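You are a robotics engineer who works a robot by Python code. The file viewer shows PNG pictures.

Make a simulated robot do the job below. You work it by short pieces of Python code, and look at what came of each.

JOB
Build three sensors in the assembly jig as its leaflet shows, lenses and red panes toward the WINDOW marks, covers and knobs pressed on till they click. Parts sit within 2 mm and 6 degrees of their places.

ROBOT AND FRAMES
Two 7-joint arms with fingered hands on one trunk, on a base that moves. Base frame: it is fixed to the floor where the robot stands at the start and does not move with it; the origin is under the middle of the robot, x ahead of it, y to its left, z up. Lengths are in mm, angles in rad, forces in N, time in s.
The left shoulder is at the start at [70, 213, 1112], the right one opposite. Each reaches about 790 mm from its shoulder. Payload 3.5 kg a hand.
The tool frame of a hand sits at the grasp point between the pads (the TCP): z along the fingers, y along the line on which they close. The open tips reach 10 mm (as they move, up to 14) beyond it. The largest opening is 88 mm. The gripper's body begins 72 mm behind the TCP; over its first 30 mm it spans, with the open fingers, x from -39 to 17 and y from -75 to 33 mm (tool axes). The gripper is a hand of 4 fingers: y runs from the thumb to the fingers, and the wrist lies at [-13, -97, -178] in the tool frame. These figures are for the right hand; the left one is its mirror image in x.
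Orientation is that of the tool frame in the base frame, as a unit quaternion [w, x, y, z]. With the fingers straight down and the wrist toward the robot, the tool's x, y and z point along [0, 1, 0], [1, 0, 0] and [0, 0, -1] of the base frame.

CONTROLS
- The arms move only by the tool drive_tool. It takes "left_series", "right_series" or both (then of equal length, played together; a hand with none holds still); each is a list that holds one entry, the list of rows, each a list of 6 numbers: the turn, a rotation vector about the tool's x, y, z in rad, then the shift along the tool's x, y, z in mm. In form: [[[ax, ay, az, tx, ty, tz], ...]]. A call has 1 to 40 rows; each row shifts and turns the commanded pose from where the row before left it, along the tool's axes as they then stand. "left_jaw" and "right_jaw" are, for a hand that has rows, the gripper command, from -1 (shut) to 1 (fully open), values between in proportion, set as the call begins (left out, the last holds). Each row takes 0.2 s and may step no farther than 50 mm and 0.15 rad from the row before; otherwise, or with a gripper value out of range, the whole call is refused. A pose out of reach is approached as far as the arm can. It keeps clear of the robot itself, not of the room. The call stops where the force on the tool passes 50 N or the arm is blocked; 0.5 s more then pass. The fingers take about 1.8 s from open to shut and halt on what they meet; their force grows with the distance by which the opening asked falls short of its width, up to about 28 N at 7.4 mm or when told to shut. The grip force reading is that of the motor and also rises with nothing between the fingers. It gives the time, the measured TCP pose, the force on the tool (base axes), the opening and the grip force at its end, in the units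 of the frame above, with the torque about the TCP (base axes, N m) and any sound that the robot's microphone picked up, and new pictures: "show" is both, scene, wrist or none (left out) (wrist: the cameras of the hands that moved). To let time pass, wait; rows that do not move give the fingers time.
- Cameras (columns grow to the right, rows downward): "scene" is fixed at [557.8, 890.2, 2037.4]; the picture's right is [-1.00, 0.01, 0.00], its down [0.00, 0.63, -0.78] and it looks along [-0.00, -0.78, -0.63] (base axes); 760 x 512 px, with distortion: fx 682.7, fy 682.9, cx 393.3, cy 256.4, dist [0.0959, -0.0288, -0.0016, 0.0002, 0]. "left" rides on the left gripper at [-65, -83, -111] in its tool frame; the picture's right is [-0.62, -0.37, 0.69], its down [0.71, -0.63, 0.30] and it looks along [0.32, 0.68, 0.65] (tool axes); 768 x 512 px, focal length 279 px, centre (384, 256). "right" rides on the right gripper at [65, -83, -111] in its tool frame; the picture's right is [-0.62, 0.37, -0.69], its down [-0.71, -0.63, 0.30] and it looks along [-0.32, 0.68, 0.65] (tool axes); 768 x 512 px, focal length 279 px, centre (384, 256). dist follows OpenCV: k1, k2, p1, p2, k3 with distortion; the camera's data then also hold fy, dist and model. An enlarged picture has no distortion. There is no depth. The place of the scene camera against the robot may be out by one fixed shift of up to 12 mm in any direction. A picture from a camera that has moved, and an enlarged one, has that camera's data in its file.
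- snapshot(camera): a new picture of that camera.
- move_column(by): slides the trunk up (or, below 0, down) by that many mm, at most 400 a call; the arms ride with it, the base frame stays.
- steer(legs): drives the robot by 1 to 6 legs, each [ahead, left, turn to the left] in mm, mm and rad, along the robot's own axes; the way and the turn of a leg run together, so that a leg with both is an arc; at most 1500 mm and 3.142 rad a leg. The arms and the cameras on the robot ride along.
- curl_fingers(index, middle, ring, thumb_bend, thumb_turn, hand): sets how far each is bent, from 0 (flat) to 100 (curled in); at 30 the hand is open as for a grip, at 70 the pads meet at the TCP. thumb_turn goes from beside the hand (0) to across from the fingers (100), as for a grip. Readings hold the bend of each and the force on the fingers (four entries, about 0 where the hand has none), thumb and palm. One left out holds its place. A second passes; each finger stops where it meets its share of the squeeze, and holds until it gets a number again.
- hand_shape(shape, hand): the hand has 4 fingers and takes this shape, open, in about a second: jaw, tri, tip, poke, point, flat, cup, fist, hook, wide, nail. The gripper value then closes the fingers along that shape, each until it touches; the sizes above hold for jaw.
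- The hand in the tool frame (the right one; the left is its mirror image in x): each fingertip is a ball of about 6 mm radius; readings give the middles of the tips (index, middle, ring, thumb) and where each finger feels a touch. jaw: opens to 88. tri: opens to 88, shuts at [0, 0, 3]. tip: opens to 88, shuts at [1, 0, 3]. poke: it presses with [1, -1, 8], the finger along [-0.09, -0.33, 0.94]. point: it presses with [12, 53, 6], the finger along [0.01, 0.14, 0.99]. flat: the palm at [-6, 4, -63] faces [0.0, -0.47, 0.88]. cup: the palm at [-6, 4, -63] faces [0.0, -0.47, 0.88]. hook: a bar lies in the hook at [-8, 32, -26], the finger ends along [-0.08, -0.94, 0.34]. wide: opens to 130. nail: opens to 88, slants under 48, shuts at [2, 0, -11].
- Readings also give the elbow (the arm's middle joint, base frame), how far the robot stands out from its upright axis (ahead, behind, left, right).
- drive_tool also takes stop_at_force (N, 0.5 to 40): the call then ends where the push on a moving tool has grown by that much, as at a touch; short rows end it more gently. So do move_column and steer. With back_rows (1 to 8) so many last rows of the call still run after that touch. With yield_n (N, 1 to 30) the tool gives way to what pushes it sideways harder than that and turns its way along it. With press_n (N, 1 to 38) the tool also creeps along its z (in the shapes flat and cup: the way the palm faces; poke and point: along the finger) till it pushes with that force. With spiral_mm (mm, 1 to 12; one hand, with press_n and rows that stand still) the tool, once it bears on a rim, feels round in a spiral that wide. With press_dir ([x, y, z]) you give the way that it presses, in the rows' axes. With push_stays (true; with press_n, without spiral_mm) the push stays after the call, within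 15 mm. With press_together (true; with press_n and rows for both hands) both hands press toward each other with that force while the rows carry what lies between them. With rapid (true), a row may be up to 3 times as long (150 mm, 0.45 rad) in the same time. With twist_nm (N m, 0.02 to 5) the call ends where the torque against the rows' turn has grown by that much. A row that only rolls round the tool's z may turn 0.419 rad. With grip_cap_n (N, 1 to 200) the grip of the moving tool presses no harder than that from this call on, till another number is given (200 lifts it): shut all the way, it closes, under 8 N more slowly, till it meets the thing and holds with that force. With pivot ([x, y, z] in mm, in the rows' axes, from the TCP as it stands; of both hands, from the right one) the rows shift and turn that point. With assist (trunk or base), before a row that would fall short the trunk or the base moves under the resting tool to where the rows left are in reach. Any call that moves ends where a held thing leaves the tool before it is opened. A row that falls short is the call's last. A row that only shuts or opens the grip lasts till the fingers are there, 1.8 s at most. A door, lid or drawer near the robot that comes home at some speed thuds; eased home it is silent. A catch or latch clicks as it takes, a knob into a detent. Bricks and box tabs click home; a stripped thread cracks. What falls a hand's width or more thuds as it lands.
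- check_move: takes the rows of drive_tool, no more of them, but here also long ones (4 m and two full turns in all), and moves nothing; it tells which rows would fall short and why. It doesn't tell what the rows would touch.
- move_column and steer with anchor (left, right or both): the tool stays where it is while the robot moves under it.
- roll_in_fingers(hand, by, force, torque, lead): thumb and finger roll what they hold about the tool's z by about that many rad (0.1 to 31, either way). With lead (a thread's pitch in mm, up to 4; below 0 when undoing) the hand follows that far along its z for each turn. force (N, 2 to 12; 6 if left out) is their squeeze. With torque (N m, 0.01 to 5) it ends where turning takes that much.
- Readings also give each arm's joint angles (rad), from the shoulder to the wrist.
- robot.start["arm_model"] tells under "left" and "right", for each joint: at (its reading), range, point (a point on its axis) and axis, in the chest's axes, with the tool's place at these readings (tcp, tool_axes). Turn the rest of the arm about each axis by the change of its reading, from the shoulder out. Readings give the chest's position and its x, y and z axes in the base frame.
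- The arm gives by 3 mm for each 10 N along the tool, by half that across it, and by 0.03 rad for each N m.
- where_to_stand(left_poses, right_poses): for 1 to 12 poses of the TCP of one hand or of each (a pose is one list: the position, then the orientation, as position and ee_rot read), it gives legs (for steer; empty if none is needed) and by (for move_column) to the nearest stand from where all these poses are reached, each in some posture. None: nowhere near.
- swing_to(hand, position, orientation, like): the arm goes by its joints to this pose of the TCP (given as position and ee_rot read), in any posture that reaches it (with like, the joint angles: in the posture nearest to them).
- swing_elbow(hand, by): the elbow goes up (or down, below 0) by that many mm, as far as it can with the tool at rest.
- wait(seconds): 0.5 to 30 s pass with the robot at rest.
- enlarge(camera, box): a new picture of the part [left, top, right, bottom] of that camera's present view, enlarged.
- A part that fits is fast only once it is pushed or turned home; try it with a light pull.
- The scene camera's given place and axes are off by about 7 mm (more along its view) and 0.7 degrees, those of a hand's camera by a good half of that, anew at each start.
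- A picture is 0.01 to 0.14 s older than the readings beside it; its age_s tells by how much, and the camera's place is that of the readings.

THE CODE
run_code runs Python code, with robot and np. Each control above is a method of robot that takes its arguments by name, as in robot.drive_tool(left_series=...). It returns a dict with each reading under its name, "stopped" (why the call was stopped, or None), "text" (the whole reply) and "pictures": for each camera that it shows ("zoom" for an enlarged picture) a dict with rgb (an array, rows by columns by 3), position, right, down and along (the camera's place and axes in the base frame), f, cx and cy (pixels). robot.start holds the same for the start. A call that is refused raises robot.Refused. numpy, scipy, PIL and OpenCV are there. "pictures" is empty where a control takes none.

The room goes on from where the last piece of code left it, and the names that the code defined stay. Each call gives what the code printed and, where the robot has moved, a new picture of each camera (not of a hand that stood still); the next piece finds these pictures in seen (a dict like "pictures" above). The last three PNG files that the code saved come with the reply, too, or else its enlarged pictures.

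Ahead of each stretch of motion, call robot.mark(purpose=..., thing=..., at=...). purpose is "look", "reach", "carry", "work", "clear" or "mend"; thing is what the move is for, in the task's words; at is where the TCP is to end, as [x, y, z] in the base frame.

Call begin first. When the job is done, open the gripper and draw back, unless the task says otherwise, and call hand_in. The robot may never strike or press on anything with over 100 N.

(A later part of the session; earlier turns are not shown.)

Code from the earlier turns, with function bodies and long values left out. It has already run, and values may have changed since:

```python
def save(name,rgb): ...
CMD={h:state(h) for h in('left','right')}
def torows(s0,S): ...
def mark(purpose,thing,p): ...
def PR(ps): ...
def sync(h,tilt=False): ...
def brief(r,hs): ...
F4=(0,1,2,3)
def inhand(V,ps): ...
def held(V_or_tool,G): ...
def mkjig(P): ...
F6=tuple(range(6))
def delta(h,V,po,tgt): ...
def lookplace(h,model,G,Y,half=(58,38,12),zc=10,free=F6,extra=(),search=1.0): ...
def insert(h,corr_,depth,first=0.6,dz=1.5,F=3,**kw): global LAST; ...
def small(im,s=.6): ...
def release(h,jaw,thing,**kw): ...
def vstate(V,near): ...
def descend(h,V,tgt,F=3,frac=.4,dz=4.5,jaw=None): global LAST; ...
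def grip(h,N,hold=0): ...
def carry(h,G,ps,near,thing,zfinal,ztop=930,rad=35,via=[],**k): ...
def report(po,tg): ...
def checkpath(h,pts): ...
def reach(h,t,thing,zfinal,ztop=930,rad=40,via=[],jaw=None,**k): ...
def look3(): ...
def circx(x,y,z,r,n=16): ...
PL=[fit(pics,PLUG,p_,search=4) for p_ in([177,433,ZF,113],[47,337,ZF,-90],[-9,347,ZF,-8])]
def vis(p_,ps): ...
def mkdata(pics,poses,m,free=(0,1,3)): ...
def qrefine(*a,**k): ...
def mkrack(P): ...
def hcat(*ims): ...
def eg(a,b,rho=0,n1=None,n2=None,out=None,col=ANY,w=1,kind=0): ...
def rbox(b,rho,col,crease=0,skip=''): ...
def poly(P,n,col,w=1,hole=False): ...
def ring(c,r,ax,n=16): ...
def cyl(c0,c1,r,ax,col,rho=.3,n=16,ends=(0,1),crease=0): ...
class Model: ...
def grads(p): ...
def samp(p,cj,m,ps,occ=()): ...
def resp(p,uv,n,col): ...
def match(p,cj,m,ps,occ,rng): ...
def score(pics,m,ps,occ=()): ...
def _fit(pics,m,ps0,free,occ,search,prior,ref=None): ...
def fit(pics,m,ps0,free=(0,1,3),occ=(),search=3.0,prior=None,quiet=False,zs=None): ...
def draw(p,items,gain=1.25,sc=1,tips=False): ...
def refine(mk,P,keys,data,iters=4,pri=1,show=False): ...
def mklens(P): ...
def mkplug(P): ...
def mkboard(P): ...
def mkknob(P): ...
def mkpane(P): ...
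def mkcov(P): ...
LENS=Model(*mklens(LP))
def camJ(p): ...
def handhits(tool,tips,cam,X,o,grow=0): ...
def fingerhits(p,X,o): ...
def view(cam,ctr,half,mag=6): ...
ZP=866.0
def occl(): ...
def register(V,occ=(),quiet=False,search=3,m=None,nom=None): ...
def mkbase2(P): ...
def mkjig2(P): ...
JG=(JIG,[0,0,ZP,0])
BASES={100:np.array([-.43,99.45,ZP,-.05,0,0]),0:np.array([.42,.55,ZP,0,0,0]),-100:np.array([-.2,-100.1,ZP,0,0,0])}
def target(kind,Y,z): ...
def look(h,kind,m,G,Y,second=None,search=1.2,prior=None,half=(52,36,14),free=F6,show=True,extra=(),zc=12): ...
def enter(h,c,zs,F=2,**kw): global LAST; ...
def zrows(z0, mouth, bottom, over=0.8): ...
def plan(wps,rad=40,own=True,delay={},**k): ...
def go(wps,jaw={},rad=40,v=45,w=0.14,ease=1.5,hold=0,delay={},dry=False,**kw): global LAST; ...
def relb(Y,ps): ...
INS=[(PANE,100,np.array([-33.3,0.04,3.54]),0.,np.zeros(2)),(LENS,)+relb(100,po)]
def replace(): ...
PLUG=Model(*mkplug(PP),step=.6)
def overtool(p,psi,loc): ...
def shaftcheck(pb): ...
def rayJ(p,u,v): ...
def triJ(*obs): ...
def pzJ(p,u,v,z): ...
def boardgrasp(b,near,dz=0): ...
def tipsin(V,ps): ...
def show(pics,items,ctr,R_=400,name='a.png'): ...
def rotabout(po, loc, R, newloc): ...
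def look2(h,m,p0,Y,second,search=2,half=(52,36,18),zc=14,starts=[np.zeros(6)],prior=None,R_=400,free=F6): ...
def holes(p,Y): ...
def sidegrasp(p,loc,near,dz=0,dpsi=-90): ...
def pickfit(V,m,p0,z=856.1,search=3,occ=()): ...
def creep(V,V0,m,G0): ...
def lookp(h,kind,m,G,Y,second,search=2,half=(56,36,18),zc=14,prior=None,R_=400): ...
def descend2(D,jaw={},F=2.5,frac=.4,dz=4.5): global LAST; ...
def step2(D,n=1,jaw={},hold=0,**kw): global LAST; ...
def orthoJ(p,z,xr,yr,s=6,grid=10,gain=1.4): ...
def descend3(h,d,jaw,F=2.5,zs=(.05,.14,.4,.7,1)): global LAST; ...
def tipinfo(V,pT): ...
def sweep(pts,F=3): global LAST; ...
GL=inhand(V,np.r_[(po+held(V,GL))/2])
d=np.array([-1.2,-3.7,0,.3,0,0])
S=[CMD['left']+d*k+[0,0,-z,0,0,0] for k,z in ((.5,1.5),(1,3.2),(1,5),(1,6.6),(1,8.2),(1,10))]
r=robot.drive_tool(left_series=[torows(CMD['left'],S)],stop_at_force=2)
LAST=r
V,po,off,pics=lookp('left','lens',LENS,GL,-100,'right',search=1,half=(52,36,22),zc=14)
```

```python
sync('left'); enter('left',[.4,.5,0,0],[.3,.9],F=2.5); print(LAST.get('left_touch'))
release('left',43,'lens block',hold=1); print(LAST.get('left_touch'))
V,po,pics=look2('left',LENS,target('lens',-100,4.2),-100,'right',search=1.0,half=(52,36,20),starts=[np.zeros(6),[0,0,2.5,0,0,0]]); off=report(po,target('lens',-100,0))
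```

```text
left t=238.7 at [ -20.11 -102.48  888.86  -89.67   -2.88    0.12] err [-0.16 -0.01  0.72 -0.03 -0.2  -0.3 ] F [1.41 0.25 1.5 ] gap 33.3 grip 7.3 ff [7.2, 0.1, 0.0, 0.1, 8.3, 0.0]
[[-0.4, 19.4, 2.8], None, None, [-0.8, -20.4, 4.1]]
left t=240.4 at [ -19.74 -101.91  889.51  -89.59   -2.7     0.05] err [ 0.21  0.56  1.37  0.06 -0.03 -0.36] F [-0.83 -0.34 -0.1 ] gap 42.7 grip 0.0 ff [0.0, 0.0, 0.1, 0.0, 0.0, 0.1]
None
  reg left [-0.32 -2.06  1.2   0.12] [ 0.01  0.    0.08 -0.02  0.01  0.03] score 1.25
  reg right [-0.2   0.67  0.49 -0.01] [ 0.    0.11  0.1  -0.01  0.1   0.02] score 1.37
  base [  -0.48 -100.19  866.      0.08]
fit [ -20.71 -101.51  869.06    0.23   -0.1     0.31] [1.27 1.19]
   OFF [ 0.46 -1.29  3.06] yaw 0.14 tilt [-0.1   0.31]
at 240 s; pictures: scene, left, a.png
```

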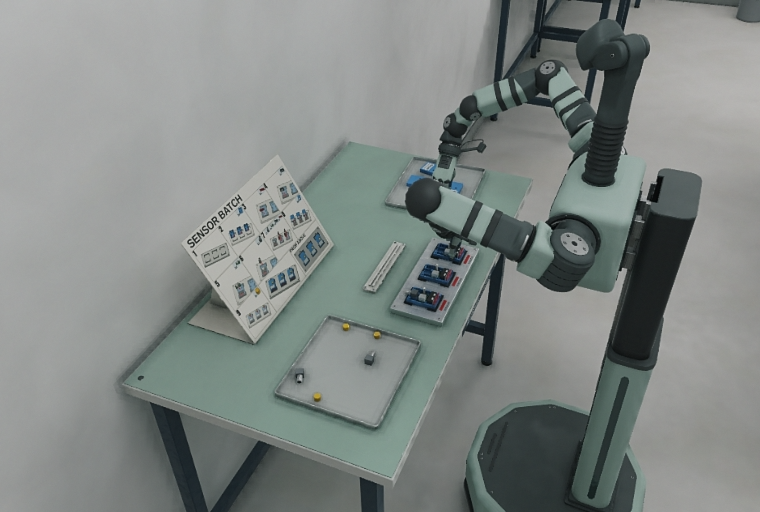

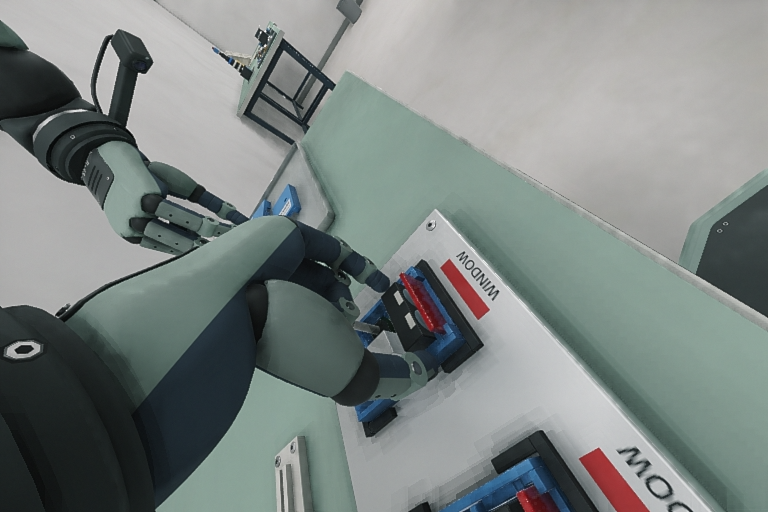

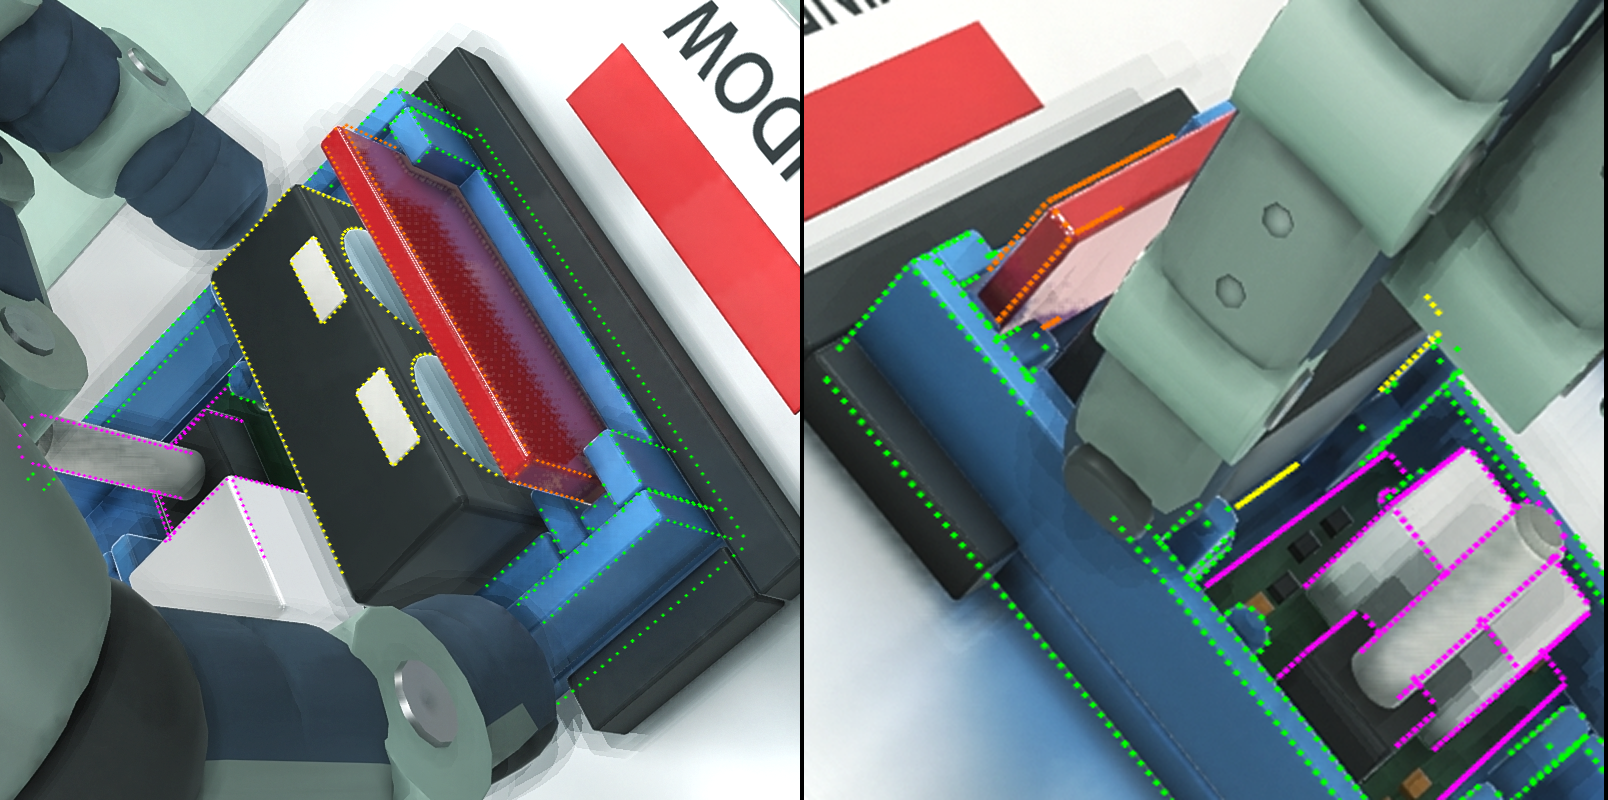

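```python
p=fit(pics[:1],LENS,np.r_[po[:2],ZP+4.0,po[3],0,0],free=(0,1,3),search=1.2,occ=[JG]+occl()); report(p,target('lens',-100,0))
INS.append((LENS,)+relb(-100,p)); replace()
VS=view('scene',[80,370,862],(140,150,15),6)
for i in (0,1): PL[i]=fit([VS],PLUG,PL[i],free=(0,1,3),search=3)
GP_T=np.array([1.2,0,15.8])
g=sidegrasp(PL[1],GP_T,-170,15); print(g)
sync('left',tilt=True); reach('left',g,'plug',g[2]-15,ztop=922,rad=25,hold=2)
V=view('left',PL[1][:3]+[0,-5,12],(32,32,20),6); pp,q=pickfit(V,PLUG,PL[1],z=855.3,search=4); p4=fit([V],PLUG,pp,free=F4,search=0); print(tipsin(V,q))
save('a.png',draw(V,[(PLUG,pp)],tips=True,gain=1.5))
```

```text
fit [ -21.19 -100.71  870.      0.4     0.      0.  ] score [1.42]
   OFF [-0.02 -0.49  4.  ] yaw 0.31 tilt [0. 0.]
fit [176.58 434.62 855.3  114.78   0.     0.  ] score [1.07]
fit [ 46.78 338.44 855.3  -87.29   0.     0.  ] score [0.76]
[  46.84  337.24  886.1  -177.29    0.      0.  ]
left t=244.5 at [  45.8   337.3   884.28 -177.21    0.27    0.24] err [-1.03  0.06 -1.82  0.08  0.27  0.24] F [ 0.3 -0.2  0.5] gap 42.4 grip 0.1 ff [0.0, 0.0, 0.0, 0.0, 0.0, 0.1]
fit [ 46.07 336.71 855.3  -88.24   0.     0.  ] score [0.65]
fit [ 45.74 336.42 854.74 -88.09   0.     0.  ] score [0.61]
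[[ -1.28 -28.25  25.64]
 [  5.3    2.07  68.82]
 [ 20.12   5.    75.69]
 [ -1.59  27.64  27.21]]
at 245 s; pictures: scene, left, a.png
```

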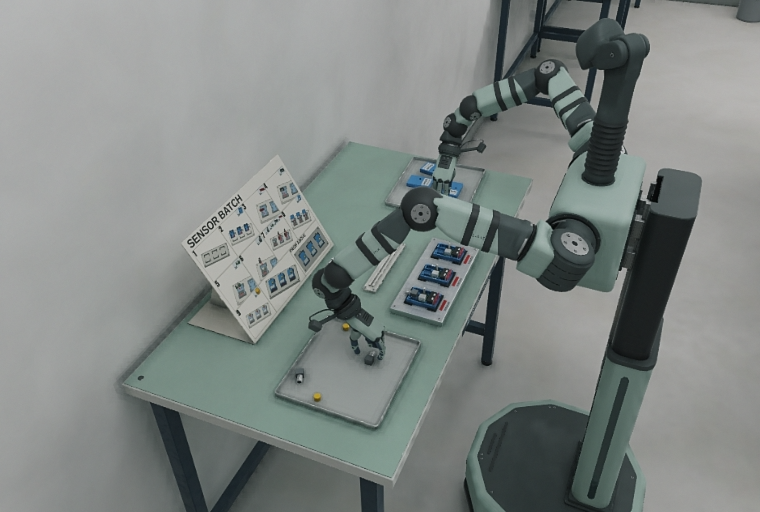

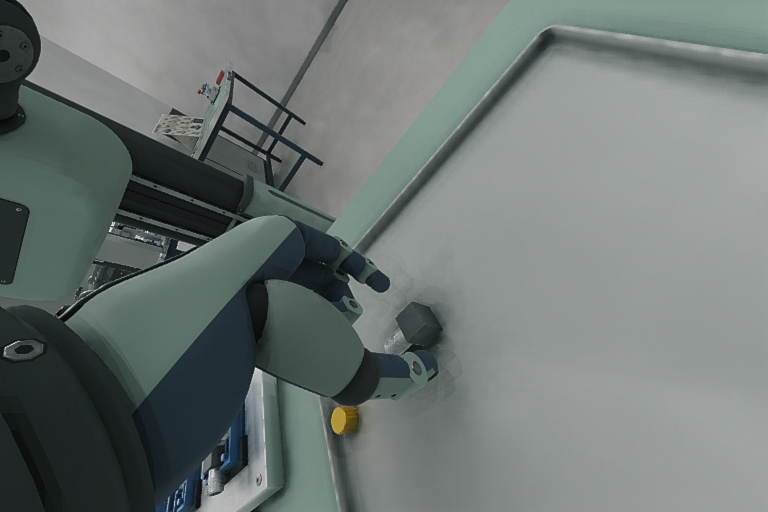

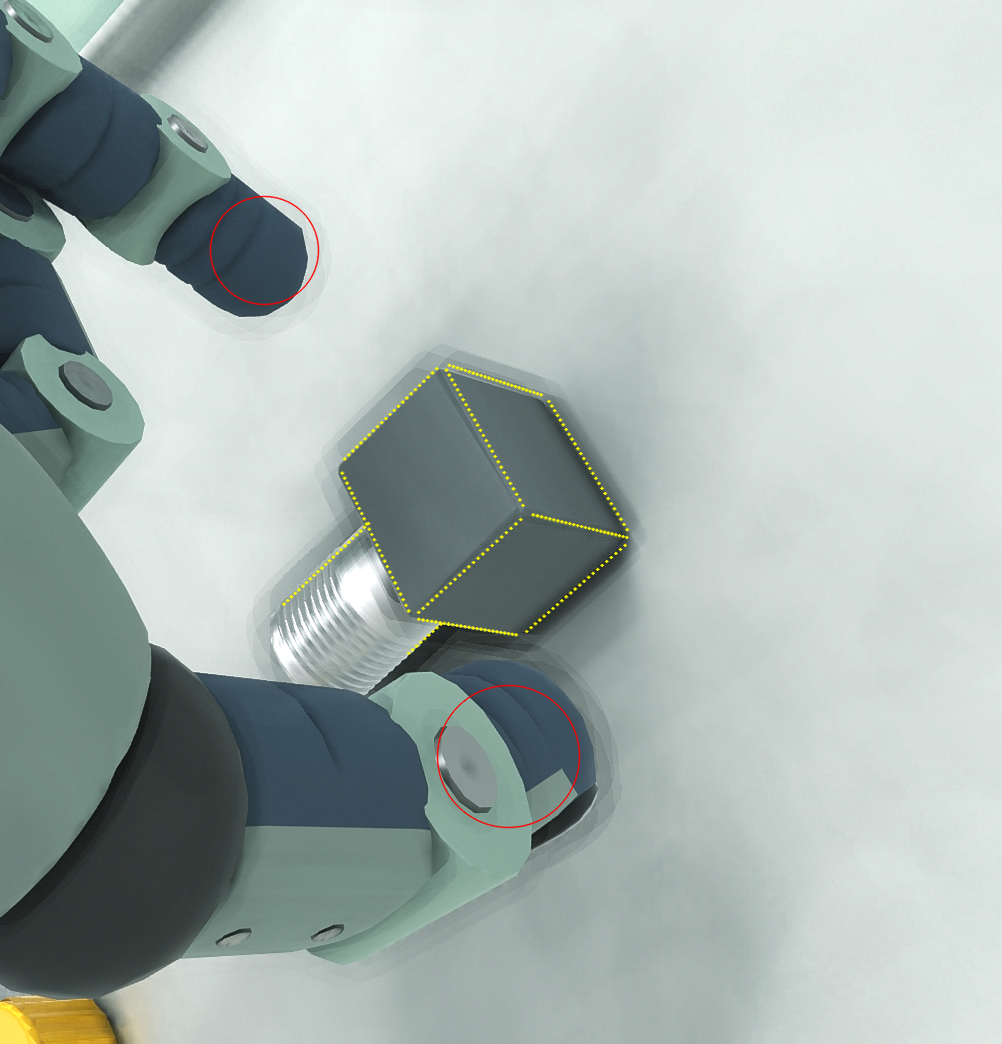

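```python
pp,q=pickfit(V,PLUG,pp,z=854.8,search=2)
d=sidegrasp(q,GP_T,-170)-vstate(V,-170); d[4:]=0; d[:2]*=.8; d[2]-=.4; print(d)
descend3('left',d,29,zs=(.2,.45,.75,1))
V=view('left',PL[1][:3]+[0,-5,10],(30,30,18),6); pp,q=pickfit(V,PLUG,pp,z=855.3,search=3); p4=fit([V],PLUG,pp,free=F4,search=0); print(inhand(V,pp)[0],inhand(V,p4)[0])
save('a.png',draw(V,[(PLUG,pp)],tips=True,gain=1.5))
```

```text
fit [ 45.77 336.46 854.8  -88.04   0.     0.  ] score [0.61]
[  0.82  -1.91 -14.07  -0.83   0.     0.  ]
left t=245.8 at [  48.02  334.19  870.6  -178.2     0.09    0.12] err [ 0.36 -1.14 -1.42 -0.08  0.09  0.12] F [ 0.17  1.15 -0.5 ] gap 28.2 grip 0.1 ff [0.1, 0.0, 0.0, 0.0, 0.1, 0.0]
None
fit [ 46.29 336.63 855.3  -88.41   0.     0.  ] score [0.58]
fit [ 46.83 337.18 856.36 -87.75   0.     0.  ] score [0.6]
[-2.52  1.68 15.29] [-3.05  1.13 14.24]
at 246 s; pictures: scene, left, a.png
```

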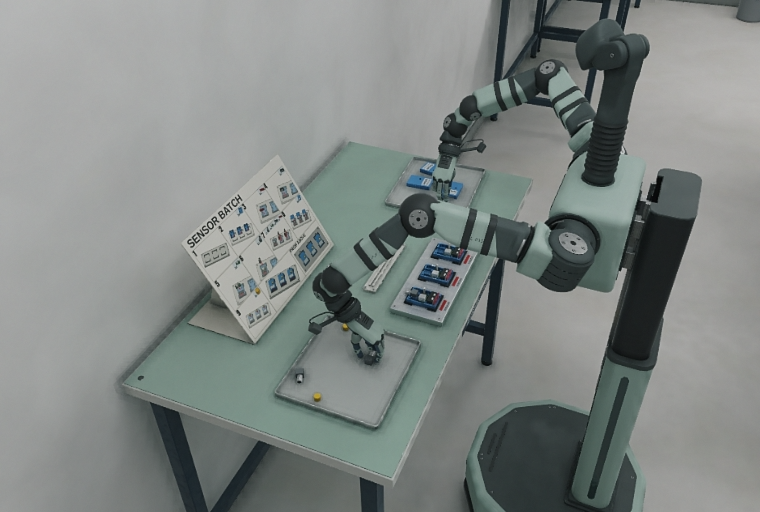

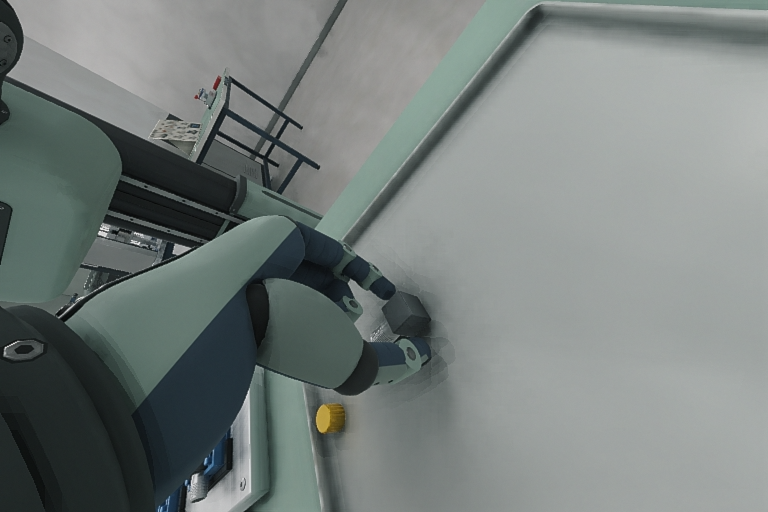

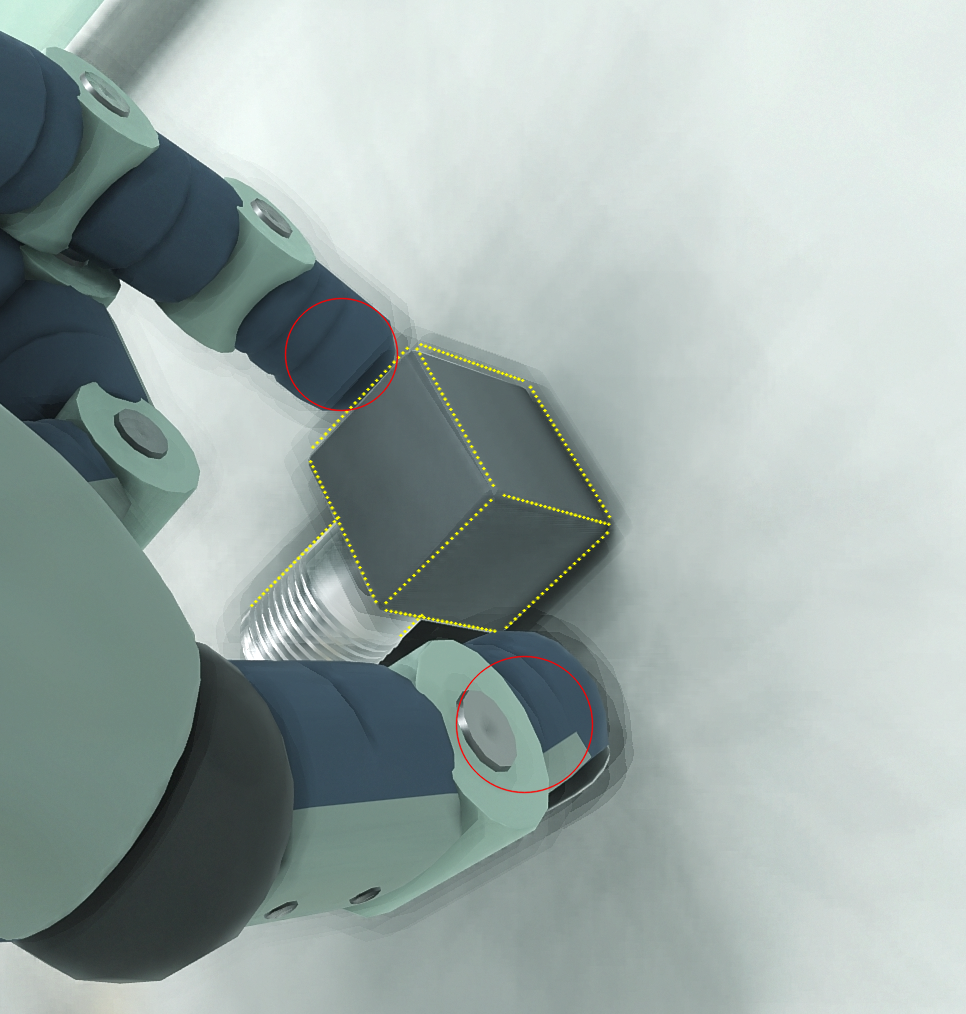

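```python
e=PR(pp)@np.array([-.7,-.3,0])
step2({'left':[e[0],e[1],.7]},jaw={'left':0},hold=4,grip_cap_n=7)
assert LAST['left_touch'][0] and LAST['left_touch'][3]
mark('carry','plug',sidegrasp(target('plug',-100,8),GP_T,-90))
S=[CMD['left']+[0,0,z,0,0,0] for z in (1,7,18,30)]; r=robot.drive_tool(left_series=[torows(CMD['left'],S)]); CMD['left']=S[-1]; LAST=r; brief(r,['left']); print(r['left_touch'])
V=view('left',PL[1][:3]+[0,-5,40],(30,30,18),6); G0=(np.array([-1.8,1.2,15.9]),inhand(V,np.r_[0,0,0,pp[3],0,0])[1]); p=fit([V],PLUG,held(V,G0),free=(0,1,3),search=2.5); GP=inhand(V,p); print(GP[0])
save('a.png',draw(V,[(PLUG,p)],tips=True,gain=1.5))
```

```text
left t=247.3 at [  47.85  336.74  870.37 -178.19    0.08    0.26] err [ 0.51  0.71 -2.35 -0.06  0.08  0.26] F [-0.67  0.05  0.7 ] gap 14.7 grip 6.9 ff [6.3, 0.1, 0.0, 0.0, 6.4, 0.0]
   [[-0.8, 13.0, 3.8], [7.6, -3.0, -44.2], [20.8, -6.3, -50.5], [-0.4, -11.8, 1.7]] [[-0.4, 10.5, 2.8], None, None, [-0.1, -8.5, 1.9]]
left t=248.5 at [  46.52  337.68  903.67 -178.22   -0.      0.23] err [-0.82  1.66  0.94 -0.1  -0.    0.23] F [-0.17  0.69  0.2 ] gap 14.5 grip 7.3 ff [6.4, 0.0, 0.0, 0.1, 6.4, 0.1]
[[-0.4, 10.1, 3.6], None, None, [0.2, -8.7, 1.7]]
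fit [ 45.83 337.3  887.76 -88.72  -0.     0.  ] score [0.97]
[ 0.29  0.71 15.91]
at 249 s; pictures: scene, left, a.png
```

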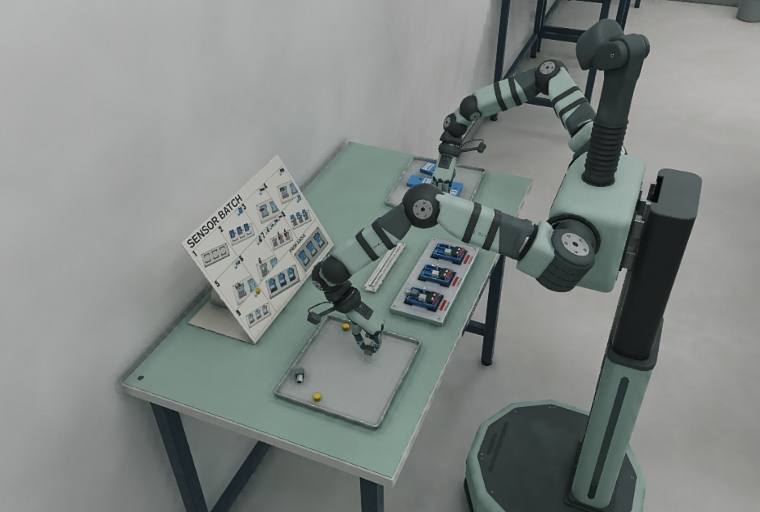

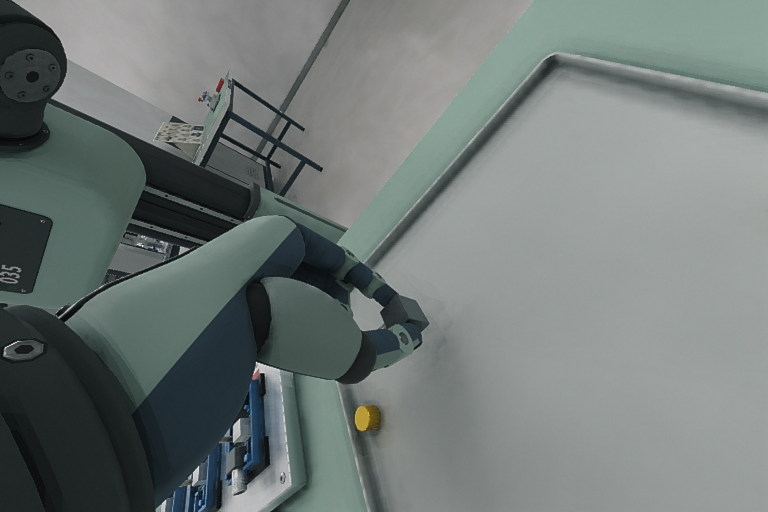

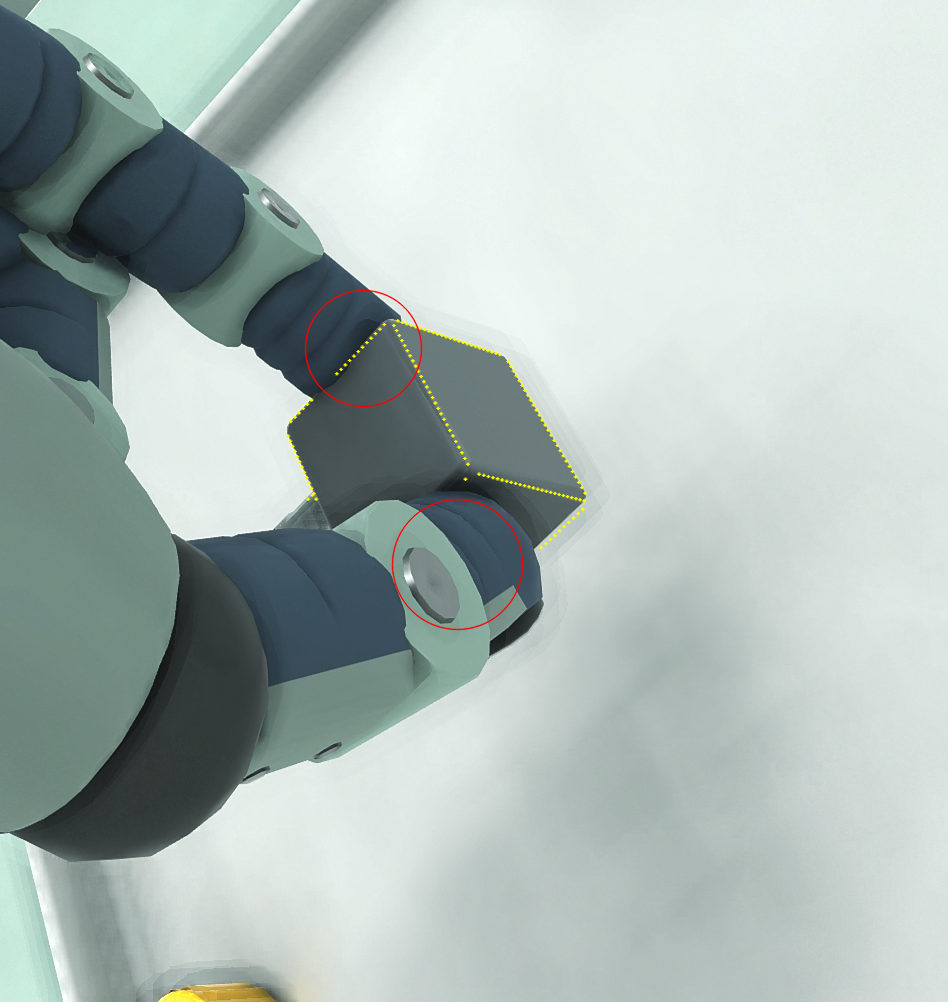

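```python
tg=target('plug',-100,21); tg[1]-=1.5
carry('left',GP,tg,-90,'plug',ZP+8,ztop=925,rad=20,hold=2); print(LAST.get('left_touch'))
V,po,off,pics=lookp('left','plug',PLUG,GP,-100,'right',search=2,half=(58,36,22),zc=20); offh=report(held(V,GP),target('plug',-100,0))
```

```text
left t=251.8 at [  27.59 -102.54  900.75  -89.33   -0.01    0.47] err [ 1.83 -1.6  -2.16  0.09 -0.    0.24] F [-0.11  0.28 -0.4 ] gap 14.5 grip 6.7 ff [6.4, 0.1, 0.1, 0.0, 6.4, 0.0]
[[-0.7, 10.5, 3.5], None, None, [0.3, -7.7, 2.1]]
  reg left [ 0.05 -1.37 -0.13  0.01] [-0.01 -0.01 -0.    0.   -0.01 -0.02] score 1.43
  reg right [-0.38  1.57  0.34 -0.12] [ 0.03  0.11  0.08 -0.03  0.1   0.01] score 1.33
  base [  -0.47 -100.29  866.     -0.05]
fit [  28.94 -102.9   883.77   -1.33   -2.45   -1.47] [0.6]
   OFF [ 2.81 -2.59 17.77] yaw -1.28 tilt [-2.45 -1.47]
   inhand [ 1.26  1.74 17.09] [-2.48 -1.23 -1.51]
   OFF [ 1.82 -1.57 18.94] yaw 0.21 tilt [ 0.01 -0.21]
at 252 s; pictures: scene, left, a.png
```

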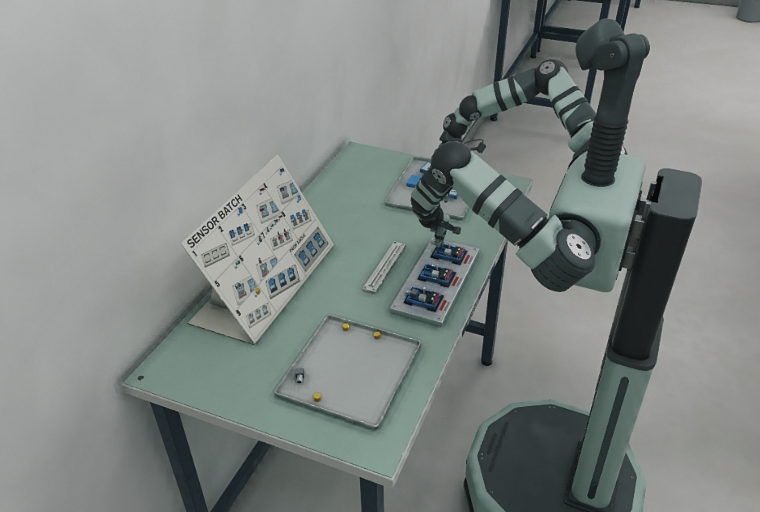

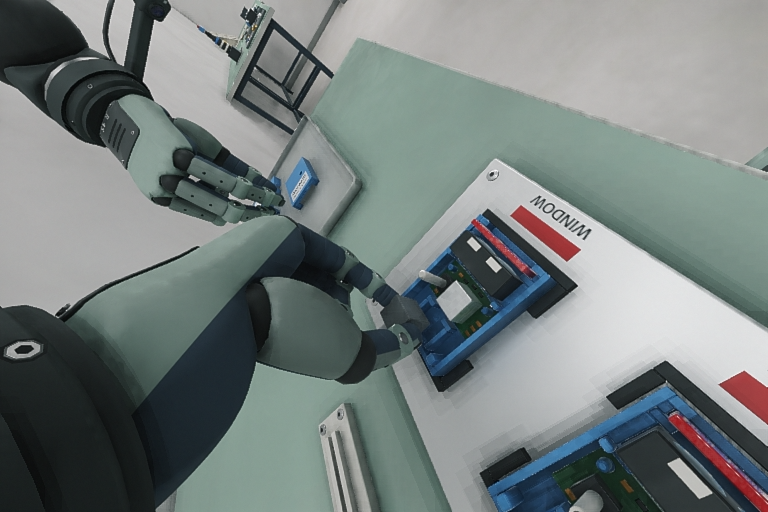

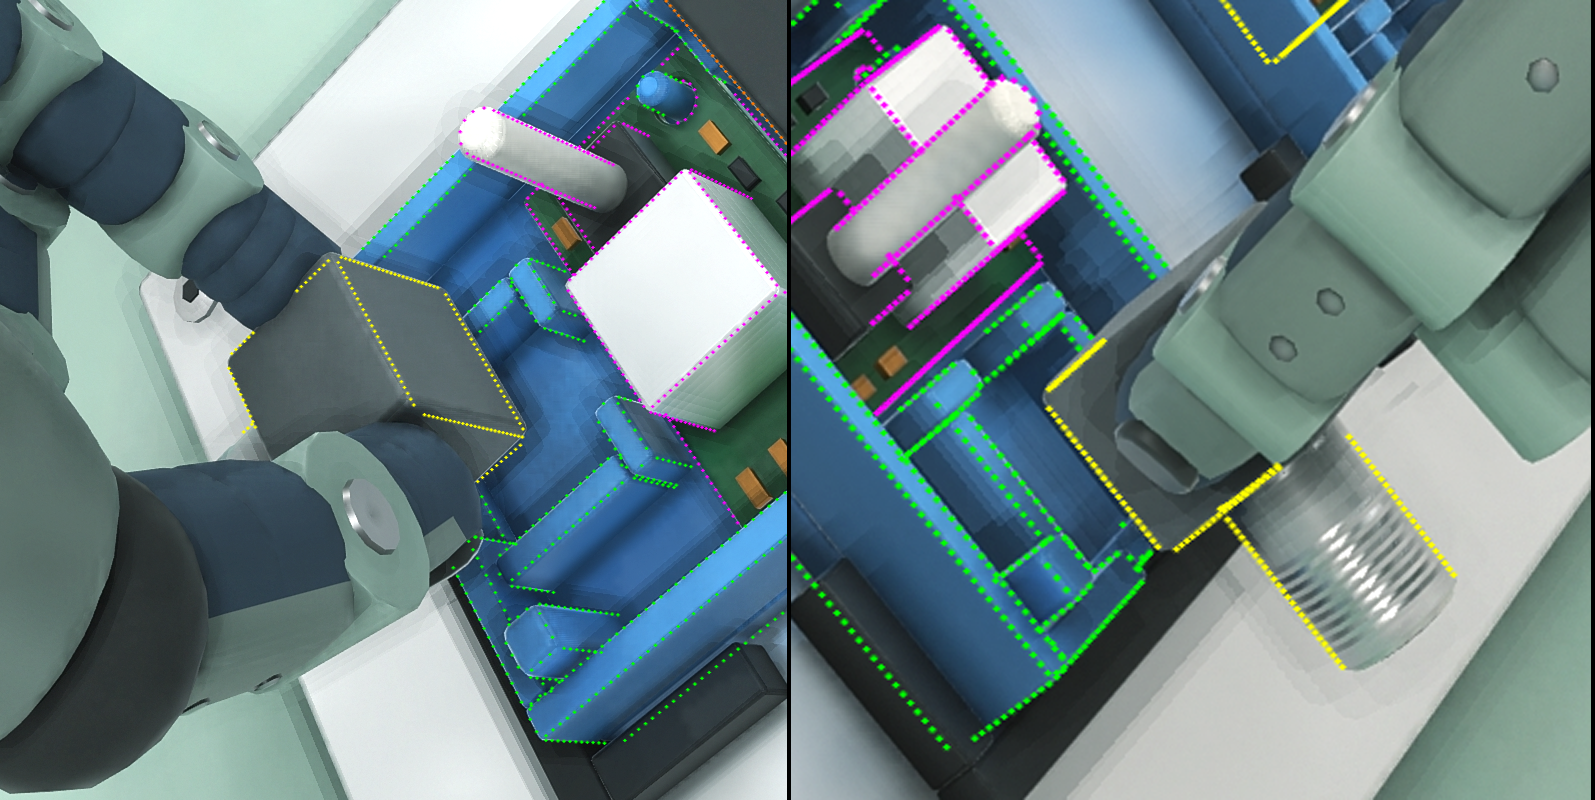

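```python
oo=[JG]+occl(); p=fit(pics,PLUG,np.r_[po[:3],0,0,-.7],free=F6,search=.6,occ=oo,prior={3:.7,4:.5,5:.7}); off=report(p,target('plug',-100,0)); GP=inhand(V,p); print(GP[0])
enter('left',[-off[0]*.7,-off[1]*.65,0,-p[3]*.7],[1.5,3.2,4.2],F=2)
V,po,off,pics=lookp('left','plug',PLUG,GP,-100,'right',search=1.2,half=(58,36,22),zc=16,prior={3:.7,4:.5,5:.7}); offh=report(held(V,GP),target('plug',-100,0))
```

```text
fit [  28.98 -102.99  883.5     1.06   -0.18   -1.17] score [0.65]
   OFF [ 2.85 -2.67 17.5 ] yaw 1.12 tilt [-0.18 -1.17]
[ 1.3   1.82 17.36]
left t=252.8 at [ 25.   -99.18 897.36 -89.84   0.06   0.38] err [ 1.23  0.03 -1.35  0.32  0.06  0.15] F [ 0.65 -0.27  0.1 ] gap 14.5 grip 6.6 ff [6.3, 0.0, 0.1, 0.1, 6.4, 0.0]
  reg left [-0.07 -0.46  0.03  0.05] [ 0.01 -0.01 -0.07 -0.01 -0.04  0.01] score 1.39
  reg right [-1.65  0.81  0.08  0.01] [-0.01 -0.05  0.01  0.01 -0.03 -0.02] score 1.36
  base [  -0.47 -100.29  866.     -0.05]
fit [  26.16 -100.1   880.38   -1.51   -0.66   -0.63] [0.58]
   OFF [ 0.03  0.21 14.38] yaw -1.46 tilt [-0.66 -0.63]
   inhand [ 1.07  1.38 16.96] [-0.6   0.5  -2.03]
   OFF [ 0.26 -0.24 13.98] yaw 0.57 tilt [-0.09 -1.12]
at 253 s; pictures: scene, left, a.png
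```

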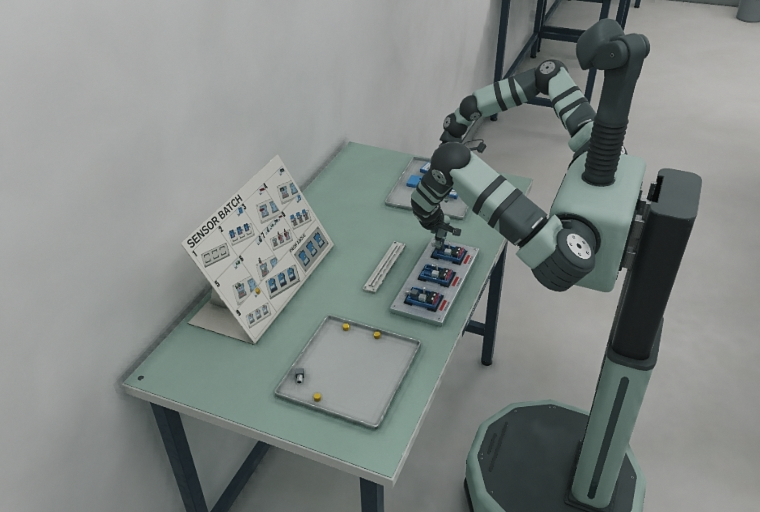

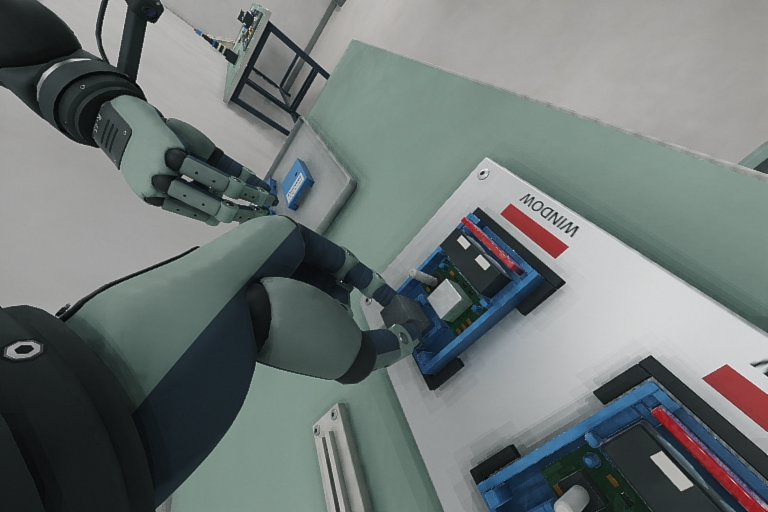

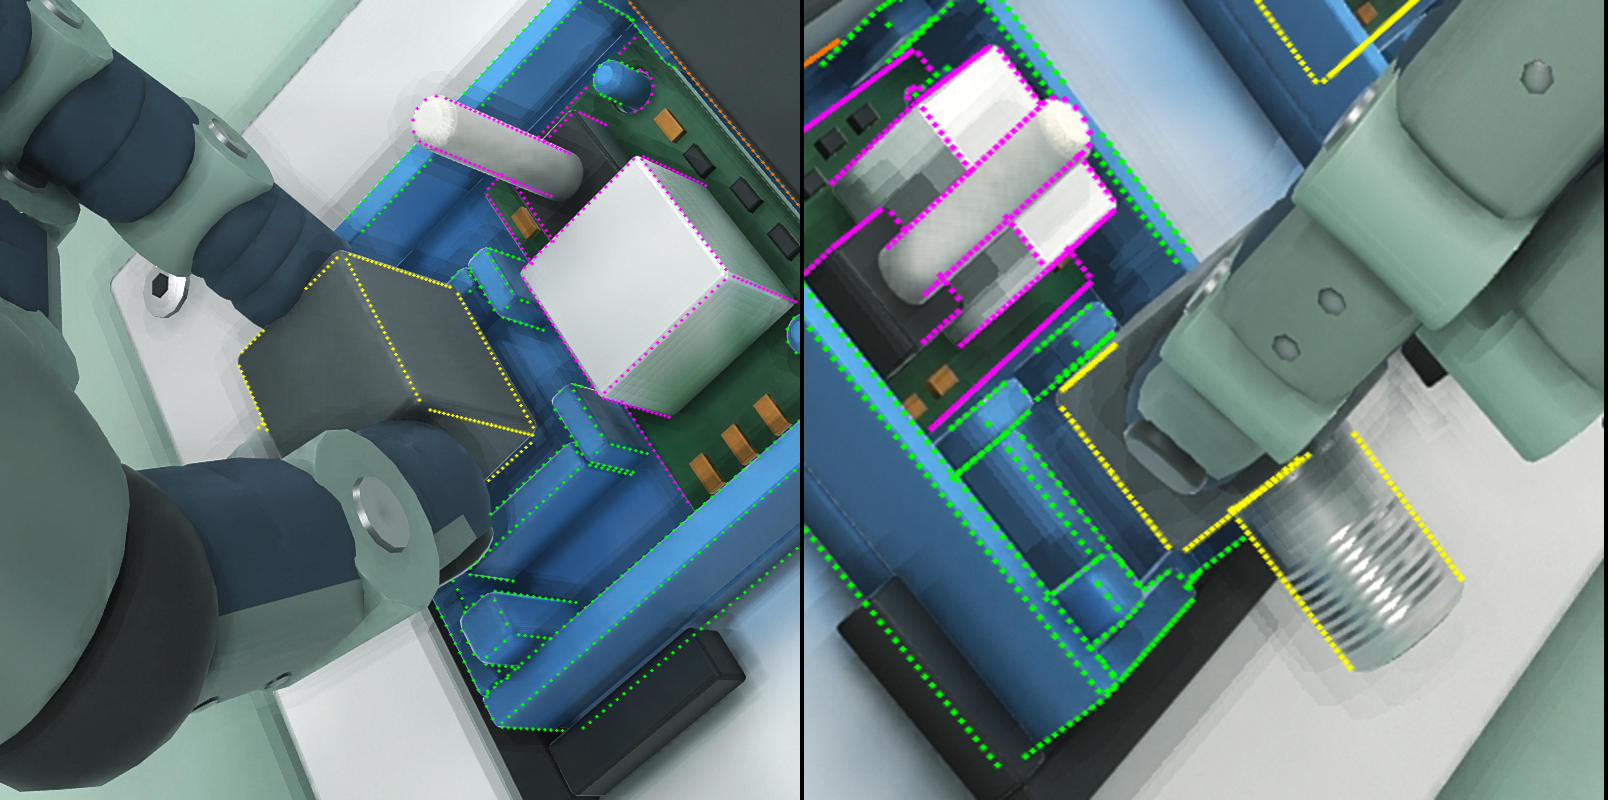

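```python
enter('left',[0,0,0,0],[.7,1.4,2.1,2.8,3.5,4.2,5.2,6.2,7.0],F=2); print(LAST.get('left_touch'))
V,po,off,pics=lookp('left','plug',PLUG,GP,-100,'right',search=1.2,half=(58,36,22),zc=14,prior={3:.7,4:.7,5:.7})
```

```text
left t=255.1 at [  26.11 -100.79  890.41  -89.91    0.11    0.49] err [ 2.35 -1.58 -1.3   0.25  0.11  0.26] F [-0.8  0.1  0.3] gap 15.5 grip 7.5 ff [6.1, 0.1, 0.1, 0.0, 6.3, 0.0]
[[-1.2, 9.6, 3.0], None, None, [0.3, -7.3, 1.7]]
  reg left [ 1.28 -1.5  -0.71 -0.06] [-0.03 -0.01  0.01  0.02 -0.01 -0.1 ] score 1.41
  reg right [-1.69  0.78  0.07  0.01] [-0.   -0.05  0.02  0.01 -0.03 -0.04] score 1.35
  base [  -0.45 -100.35  866.     -0.12]
fit [  25.65 -100.14  874.1    -0.25    0.06    0.88] [0.6]
   OFF [-0.51  0.26  8.1 ] yaw -0.13 tilt [0.06 0.88]
   inhand [ 0.55  0.91 16.95] [ 0.12  2.   -0.79]
at 255 s; pictures: scene, left, a.png
```

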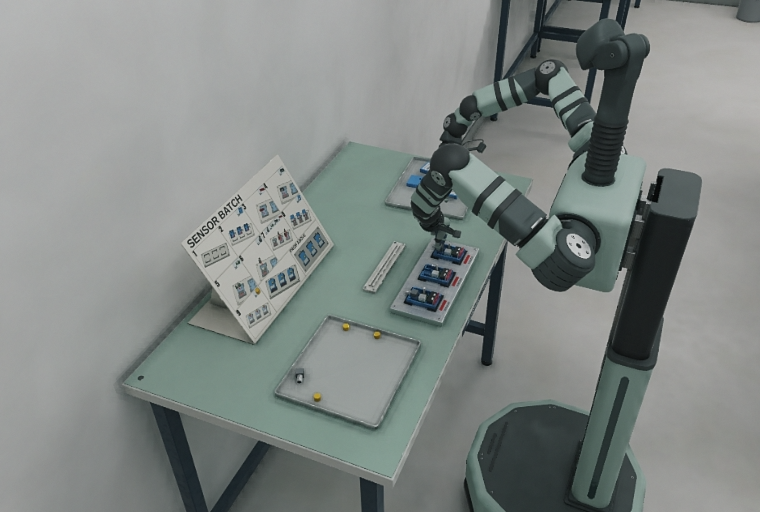

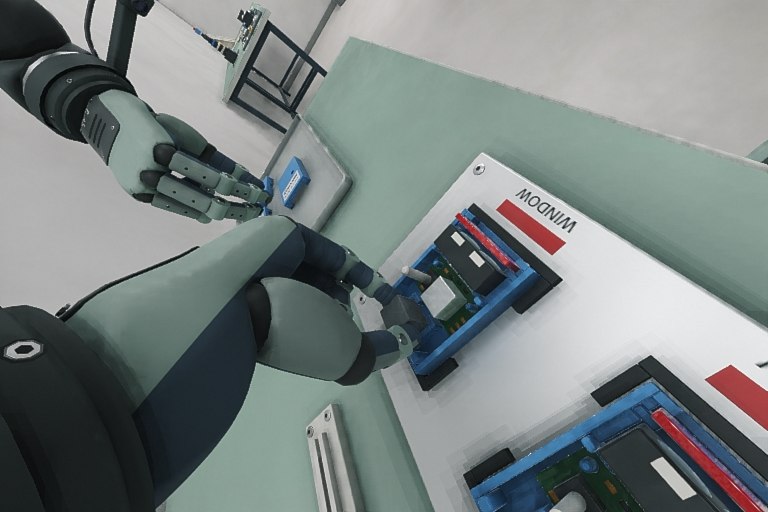

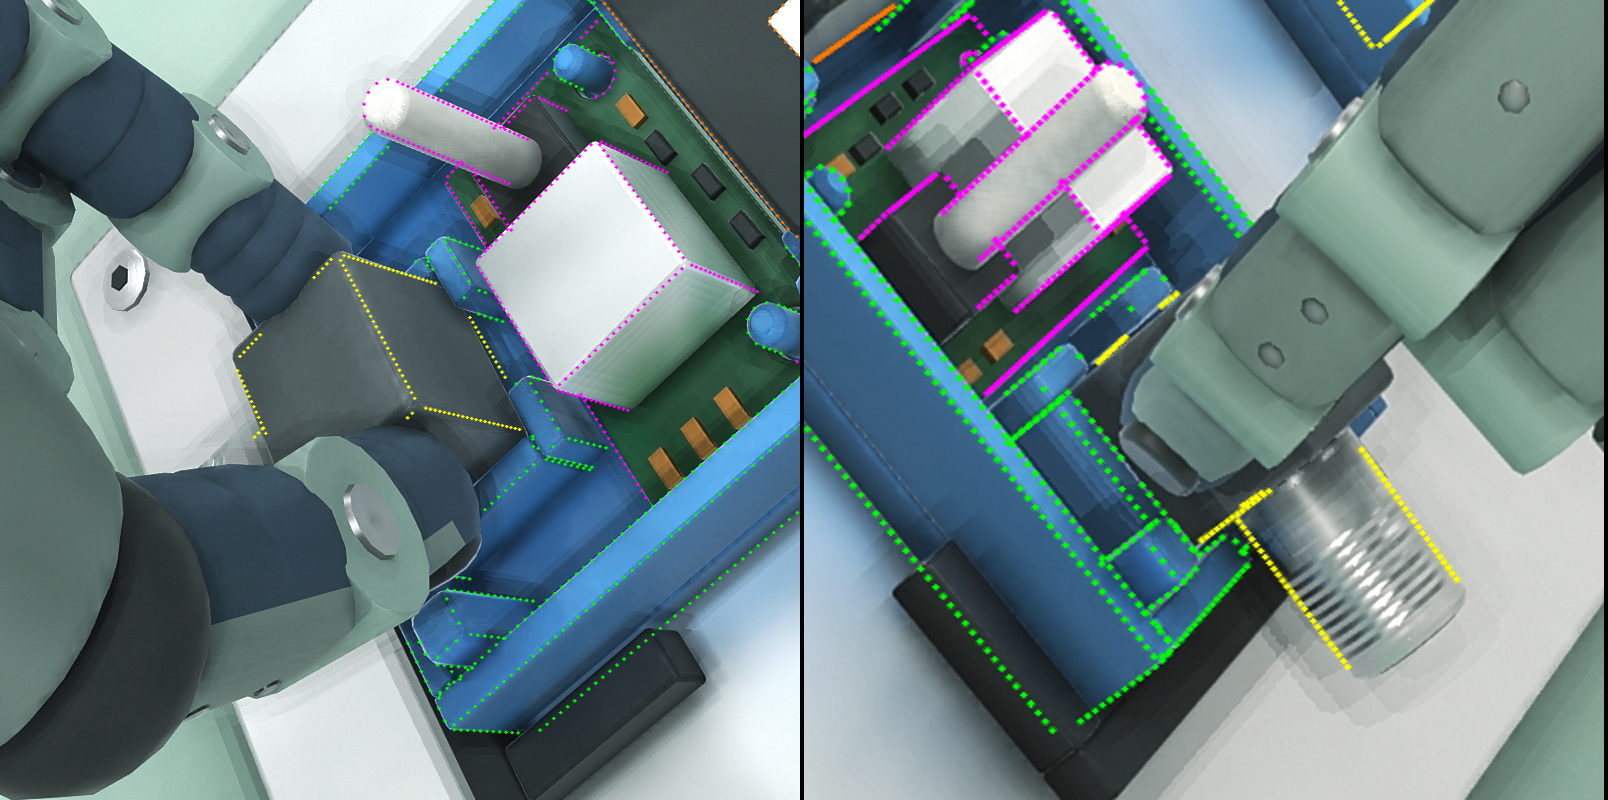

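```python
release('left',22,'plug',hold=1); print(LAST.get('left_touch'))
V,po,pics=look2('left',PLUG,target('plug',-100,4.2),-100,'right',search=1.2,half=(58,36,20),starts=[np.zeros(6),[0,0,3,0,0,0]],prior={3:1,4:1,5:1}); off=report(po,target('plug',-100,0))
assert off[2]<4.8 and abs(po[4:]).max()<3
INS.append((PLUG,)+relb(-100,np.r_[po[:3],BASES[-100][3],0,0])); replace()
g=sidegrasp(PL[0],GP_T,20,16); print(g)
sync('left',tilt=True); reach('left',g,'plug',g[2]-16,ztop=922,rad=25,hold=2)
V=view('left',PL[0][:3]+[-2,5,12],(32,32,20),6); pp,q=pickfit(V,PLUG,PL[0],z=855.3,search=4); p4=fit([V],PLUG,pp,free=F4,search=0); print(tipsin(V,q))
save('b.png',draw(V,[(PLUG,pp)],tips=True,gain=1.5))
```

```text
left t=256.8 at [  25.89 -100.92  890.72  -89.94    0.11    0.5 ] err [ 2.12 -1.71 -0.99  0.22  0.11  0.27] F [-0.16  0.91  0.  ] gap 21.1 grip 0.1 ff [0.2, 0.0, 0.1, 0.0, 0.2, 0.0]
None
  reg left [ 1.2  -1.38 -0.62 -0.07] [-0.04 -0.   -0.01  0.02 -0.02 -0.09] score 1.42
  reg right [-1.63  0.82  0.14  0.01] [-0.   -0.06  0.02  0.01 -0.03 -0.03] score 1.35
  base [ -0.02 -99.87 866.     0.47]
fit [ 26.61 -99.67 869.91  -0.64  -1.07  -1.17] [0.69 0.48]
   OFF [ 0.02 -0.02  3.91] yaw -1.11 tilt [-1.07 -1.17]
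[176.07 435.71 887.1   24.78   0.     0.  ]
left t=261.0 at [178.65 435.52 883.77  24.72   0.19  -0.31] err [ 2.58 -0.19 -3.33 -0.06  0.19 -0.31] F [-0.13  0.05  0.  ] gap 21.2 grip 0.1 ff [0.0, 0.0, 0.0, 0.0, 0.1, 0.0]
fit [176.22 432.24 855.3  112.6    0.     0.  ] score [0.51]
fit [176.42 432.61 854.69 112.58   0.     0.  ] score [0.52]
[[  2.   -20.71  24.61]
 [ 10.36   0.47  68.13]
 [ 22.64   2.3   75.17]
 [  1.91  11.91  26.52]]
at 261 s; pictures: scene, left, a.png, b.png
```

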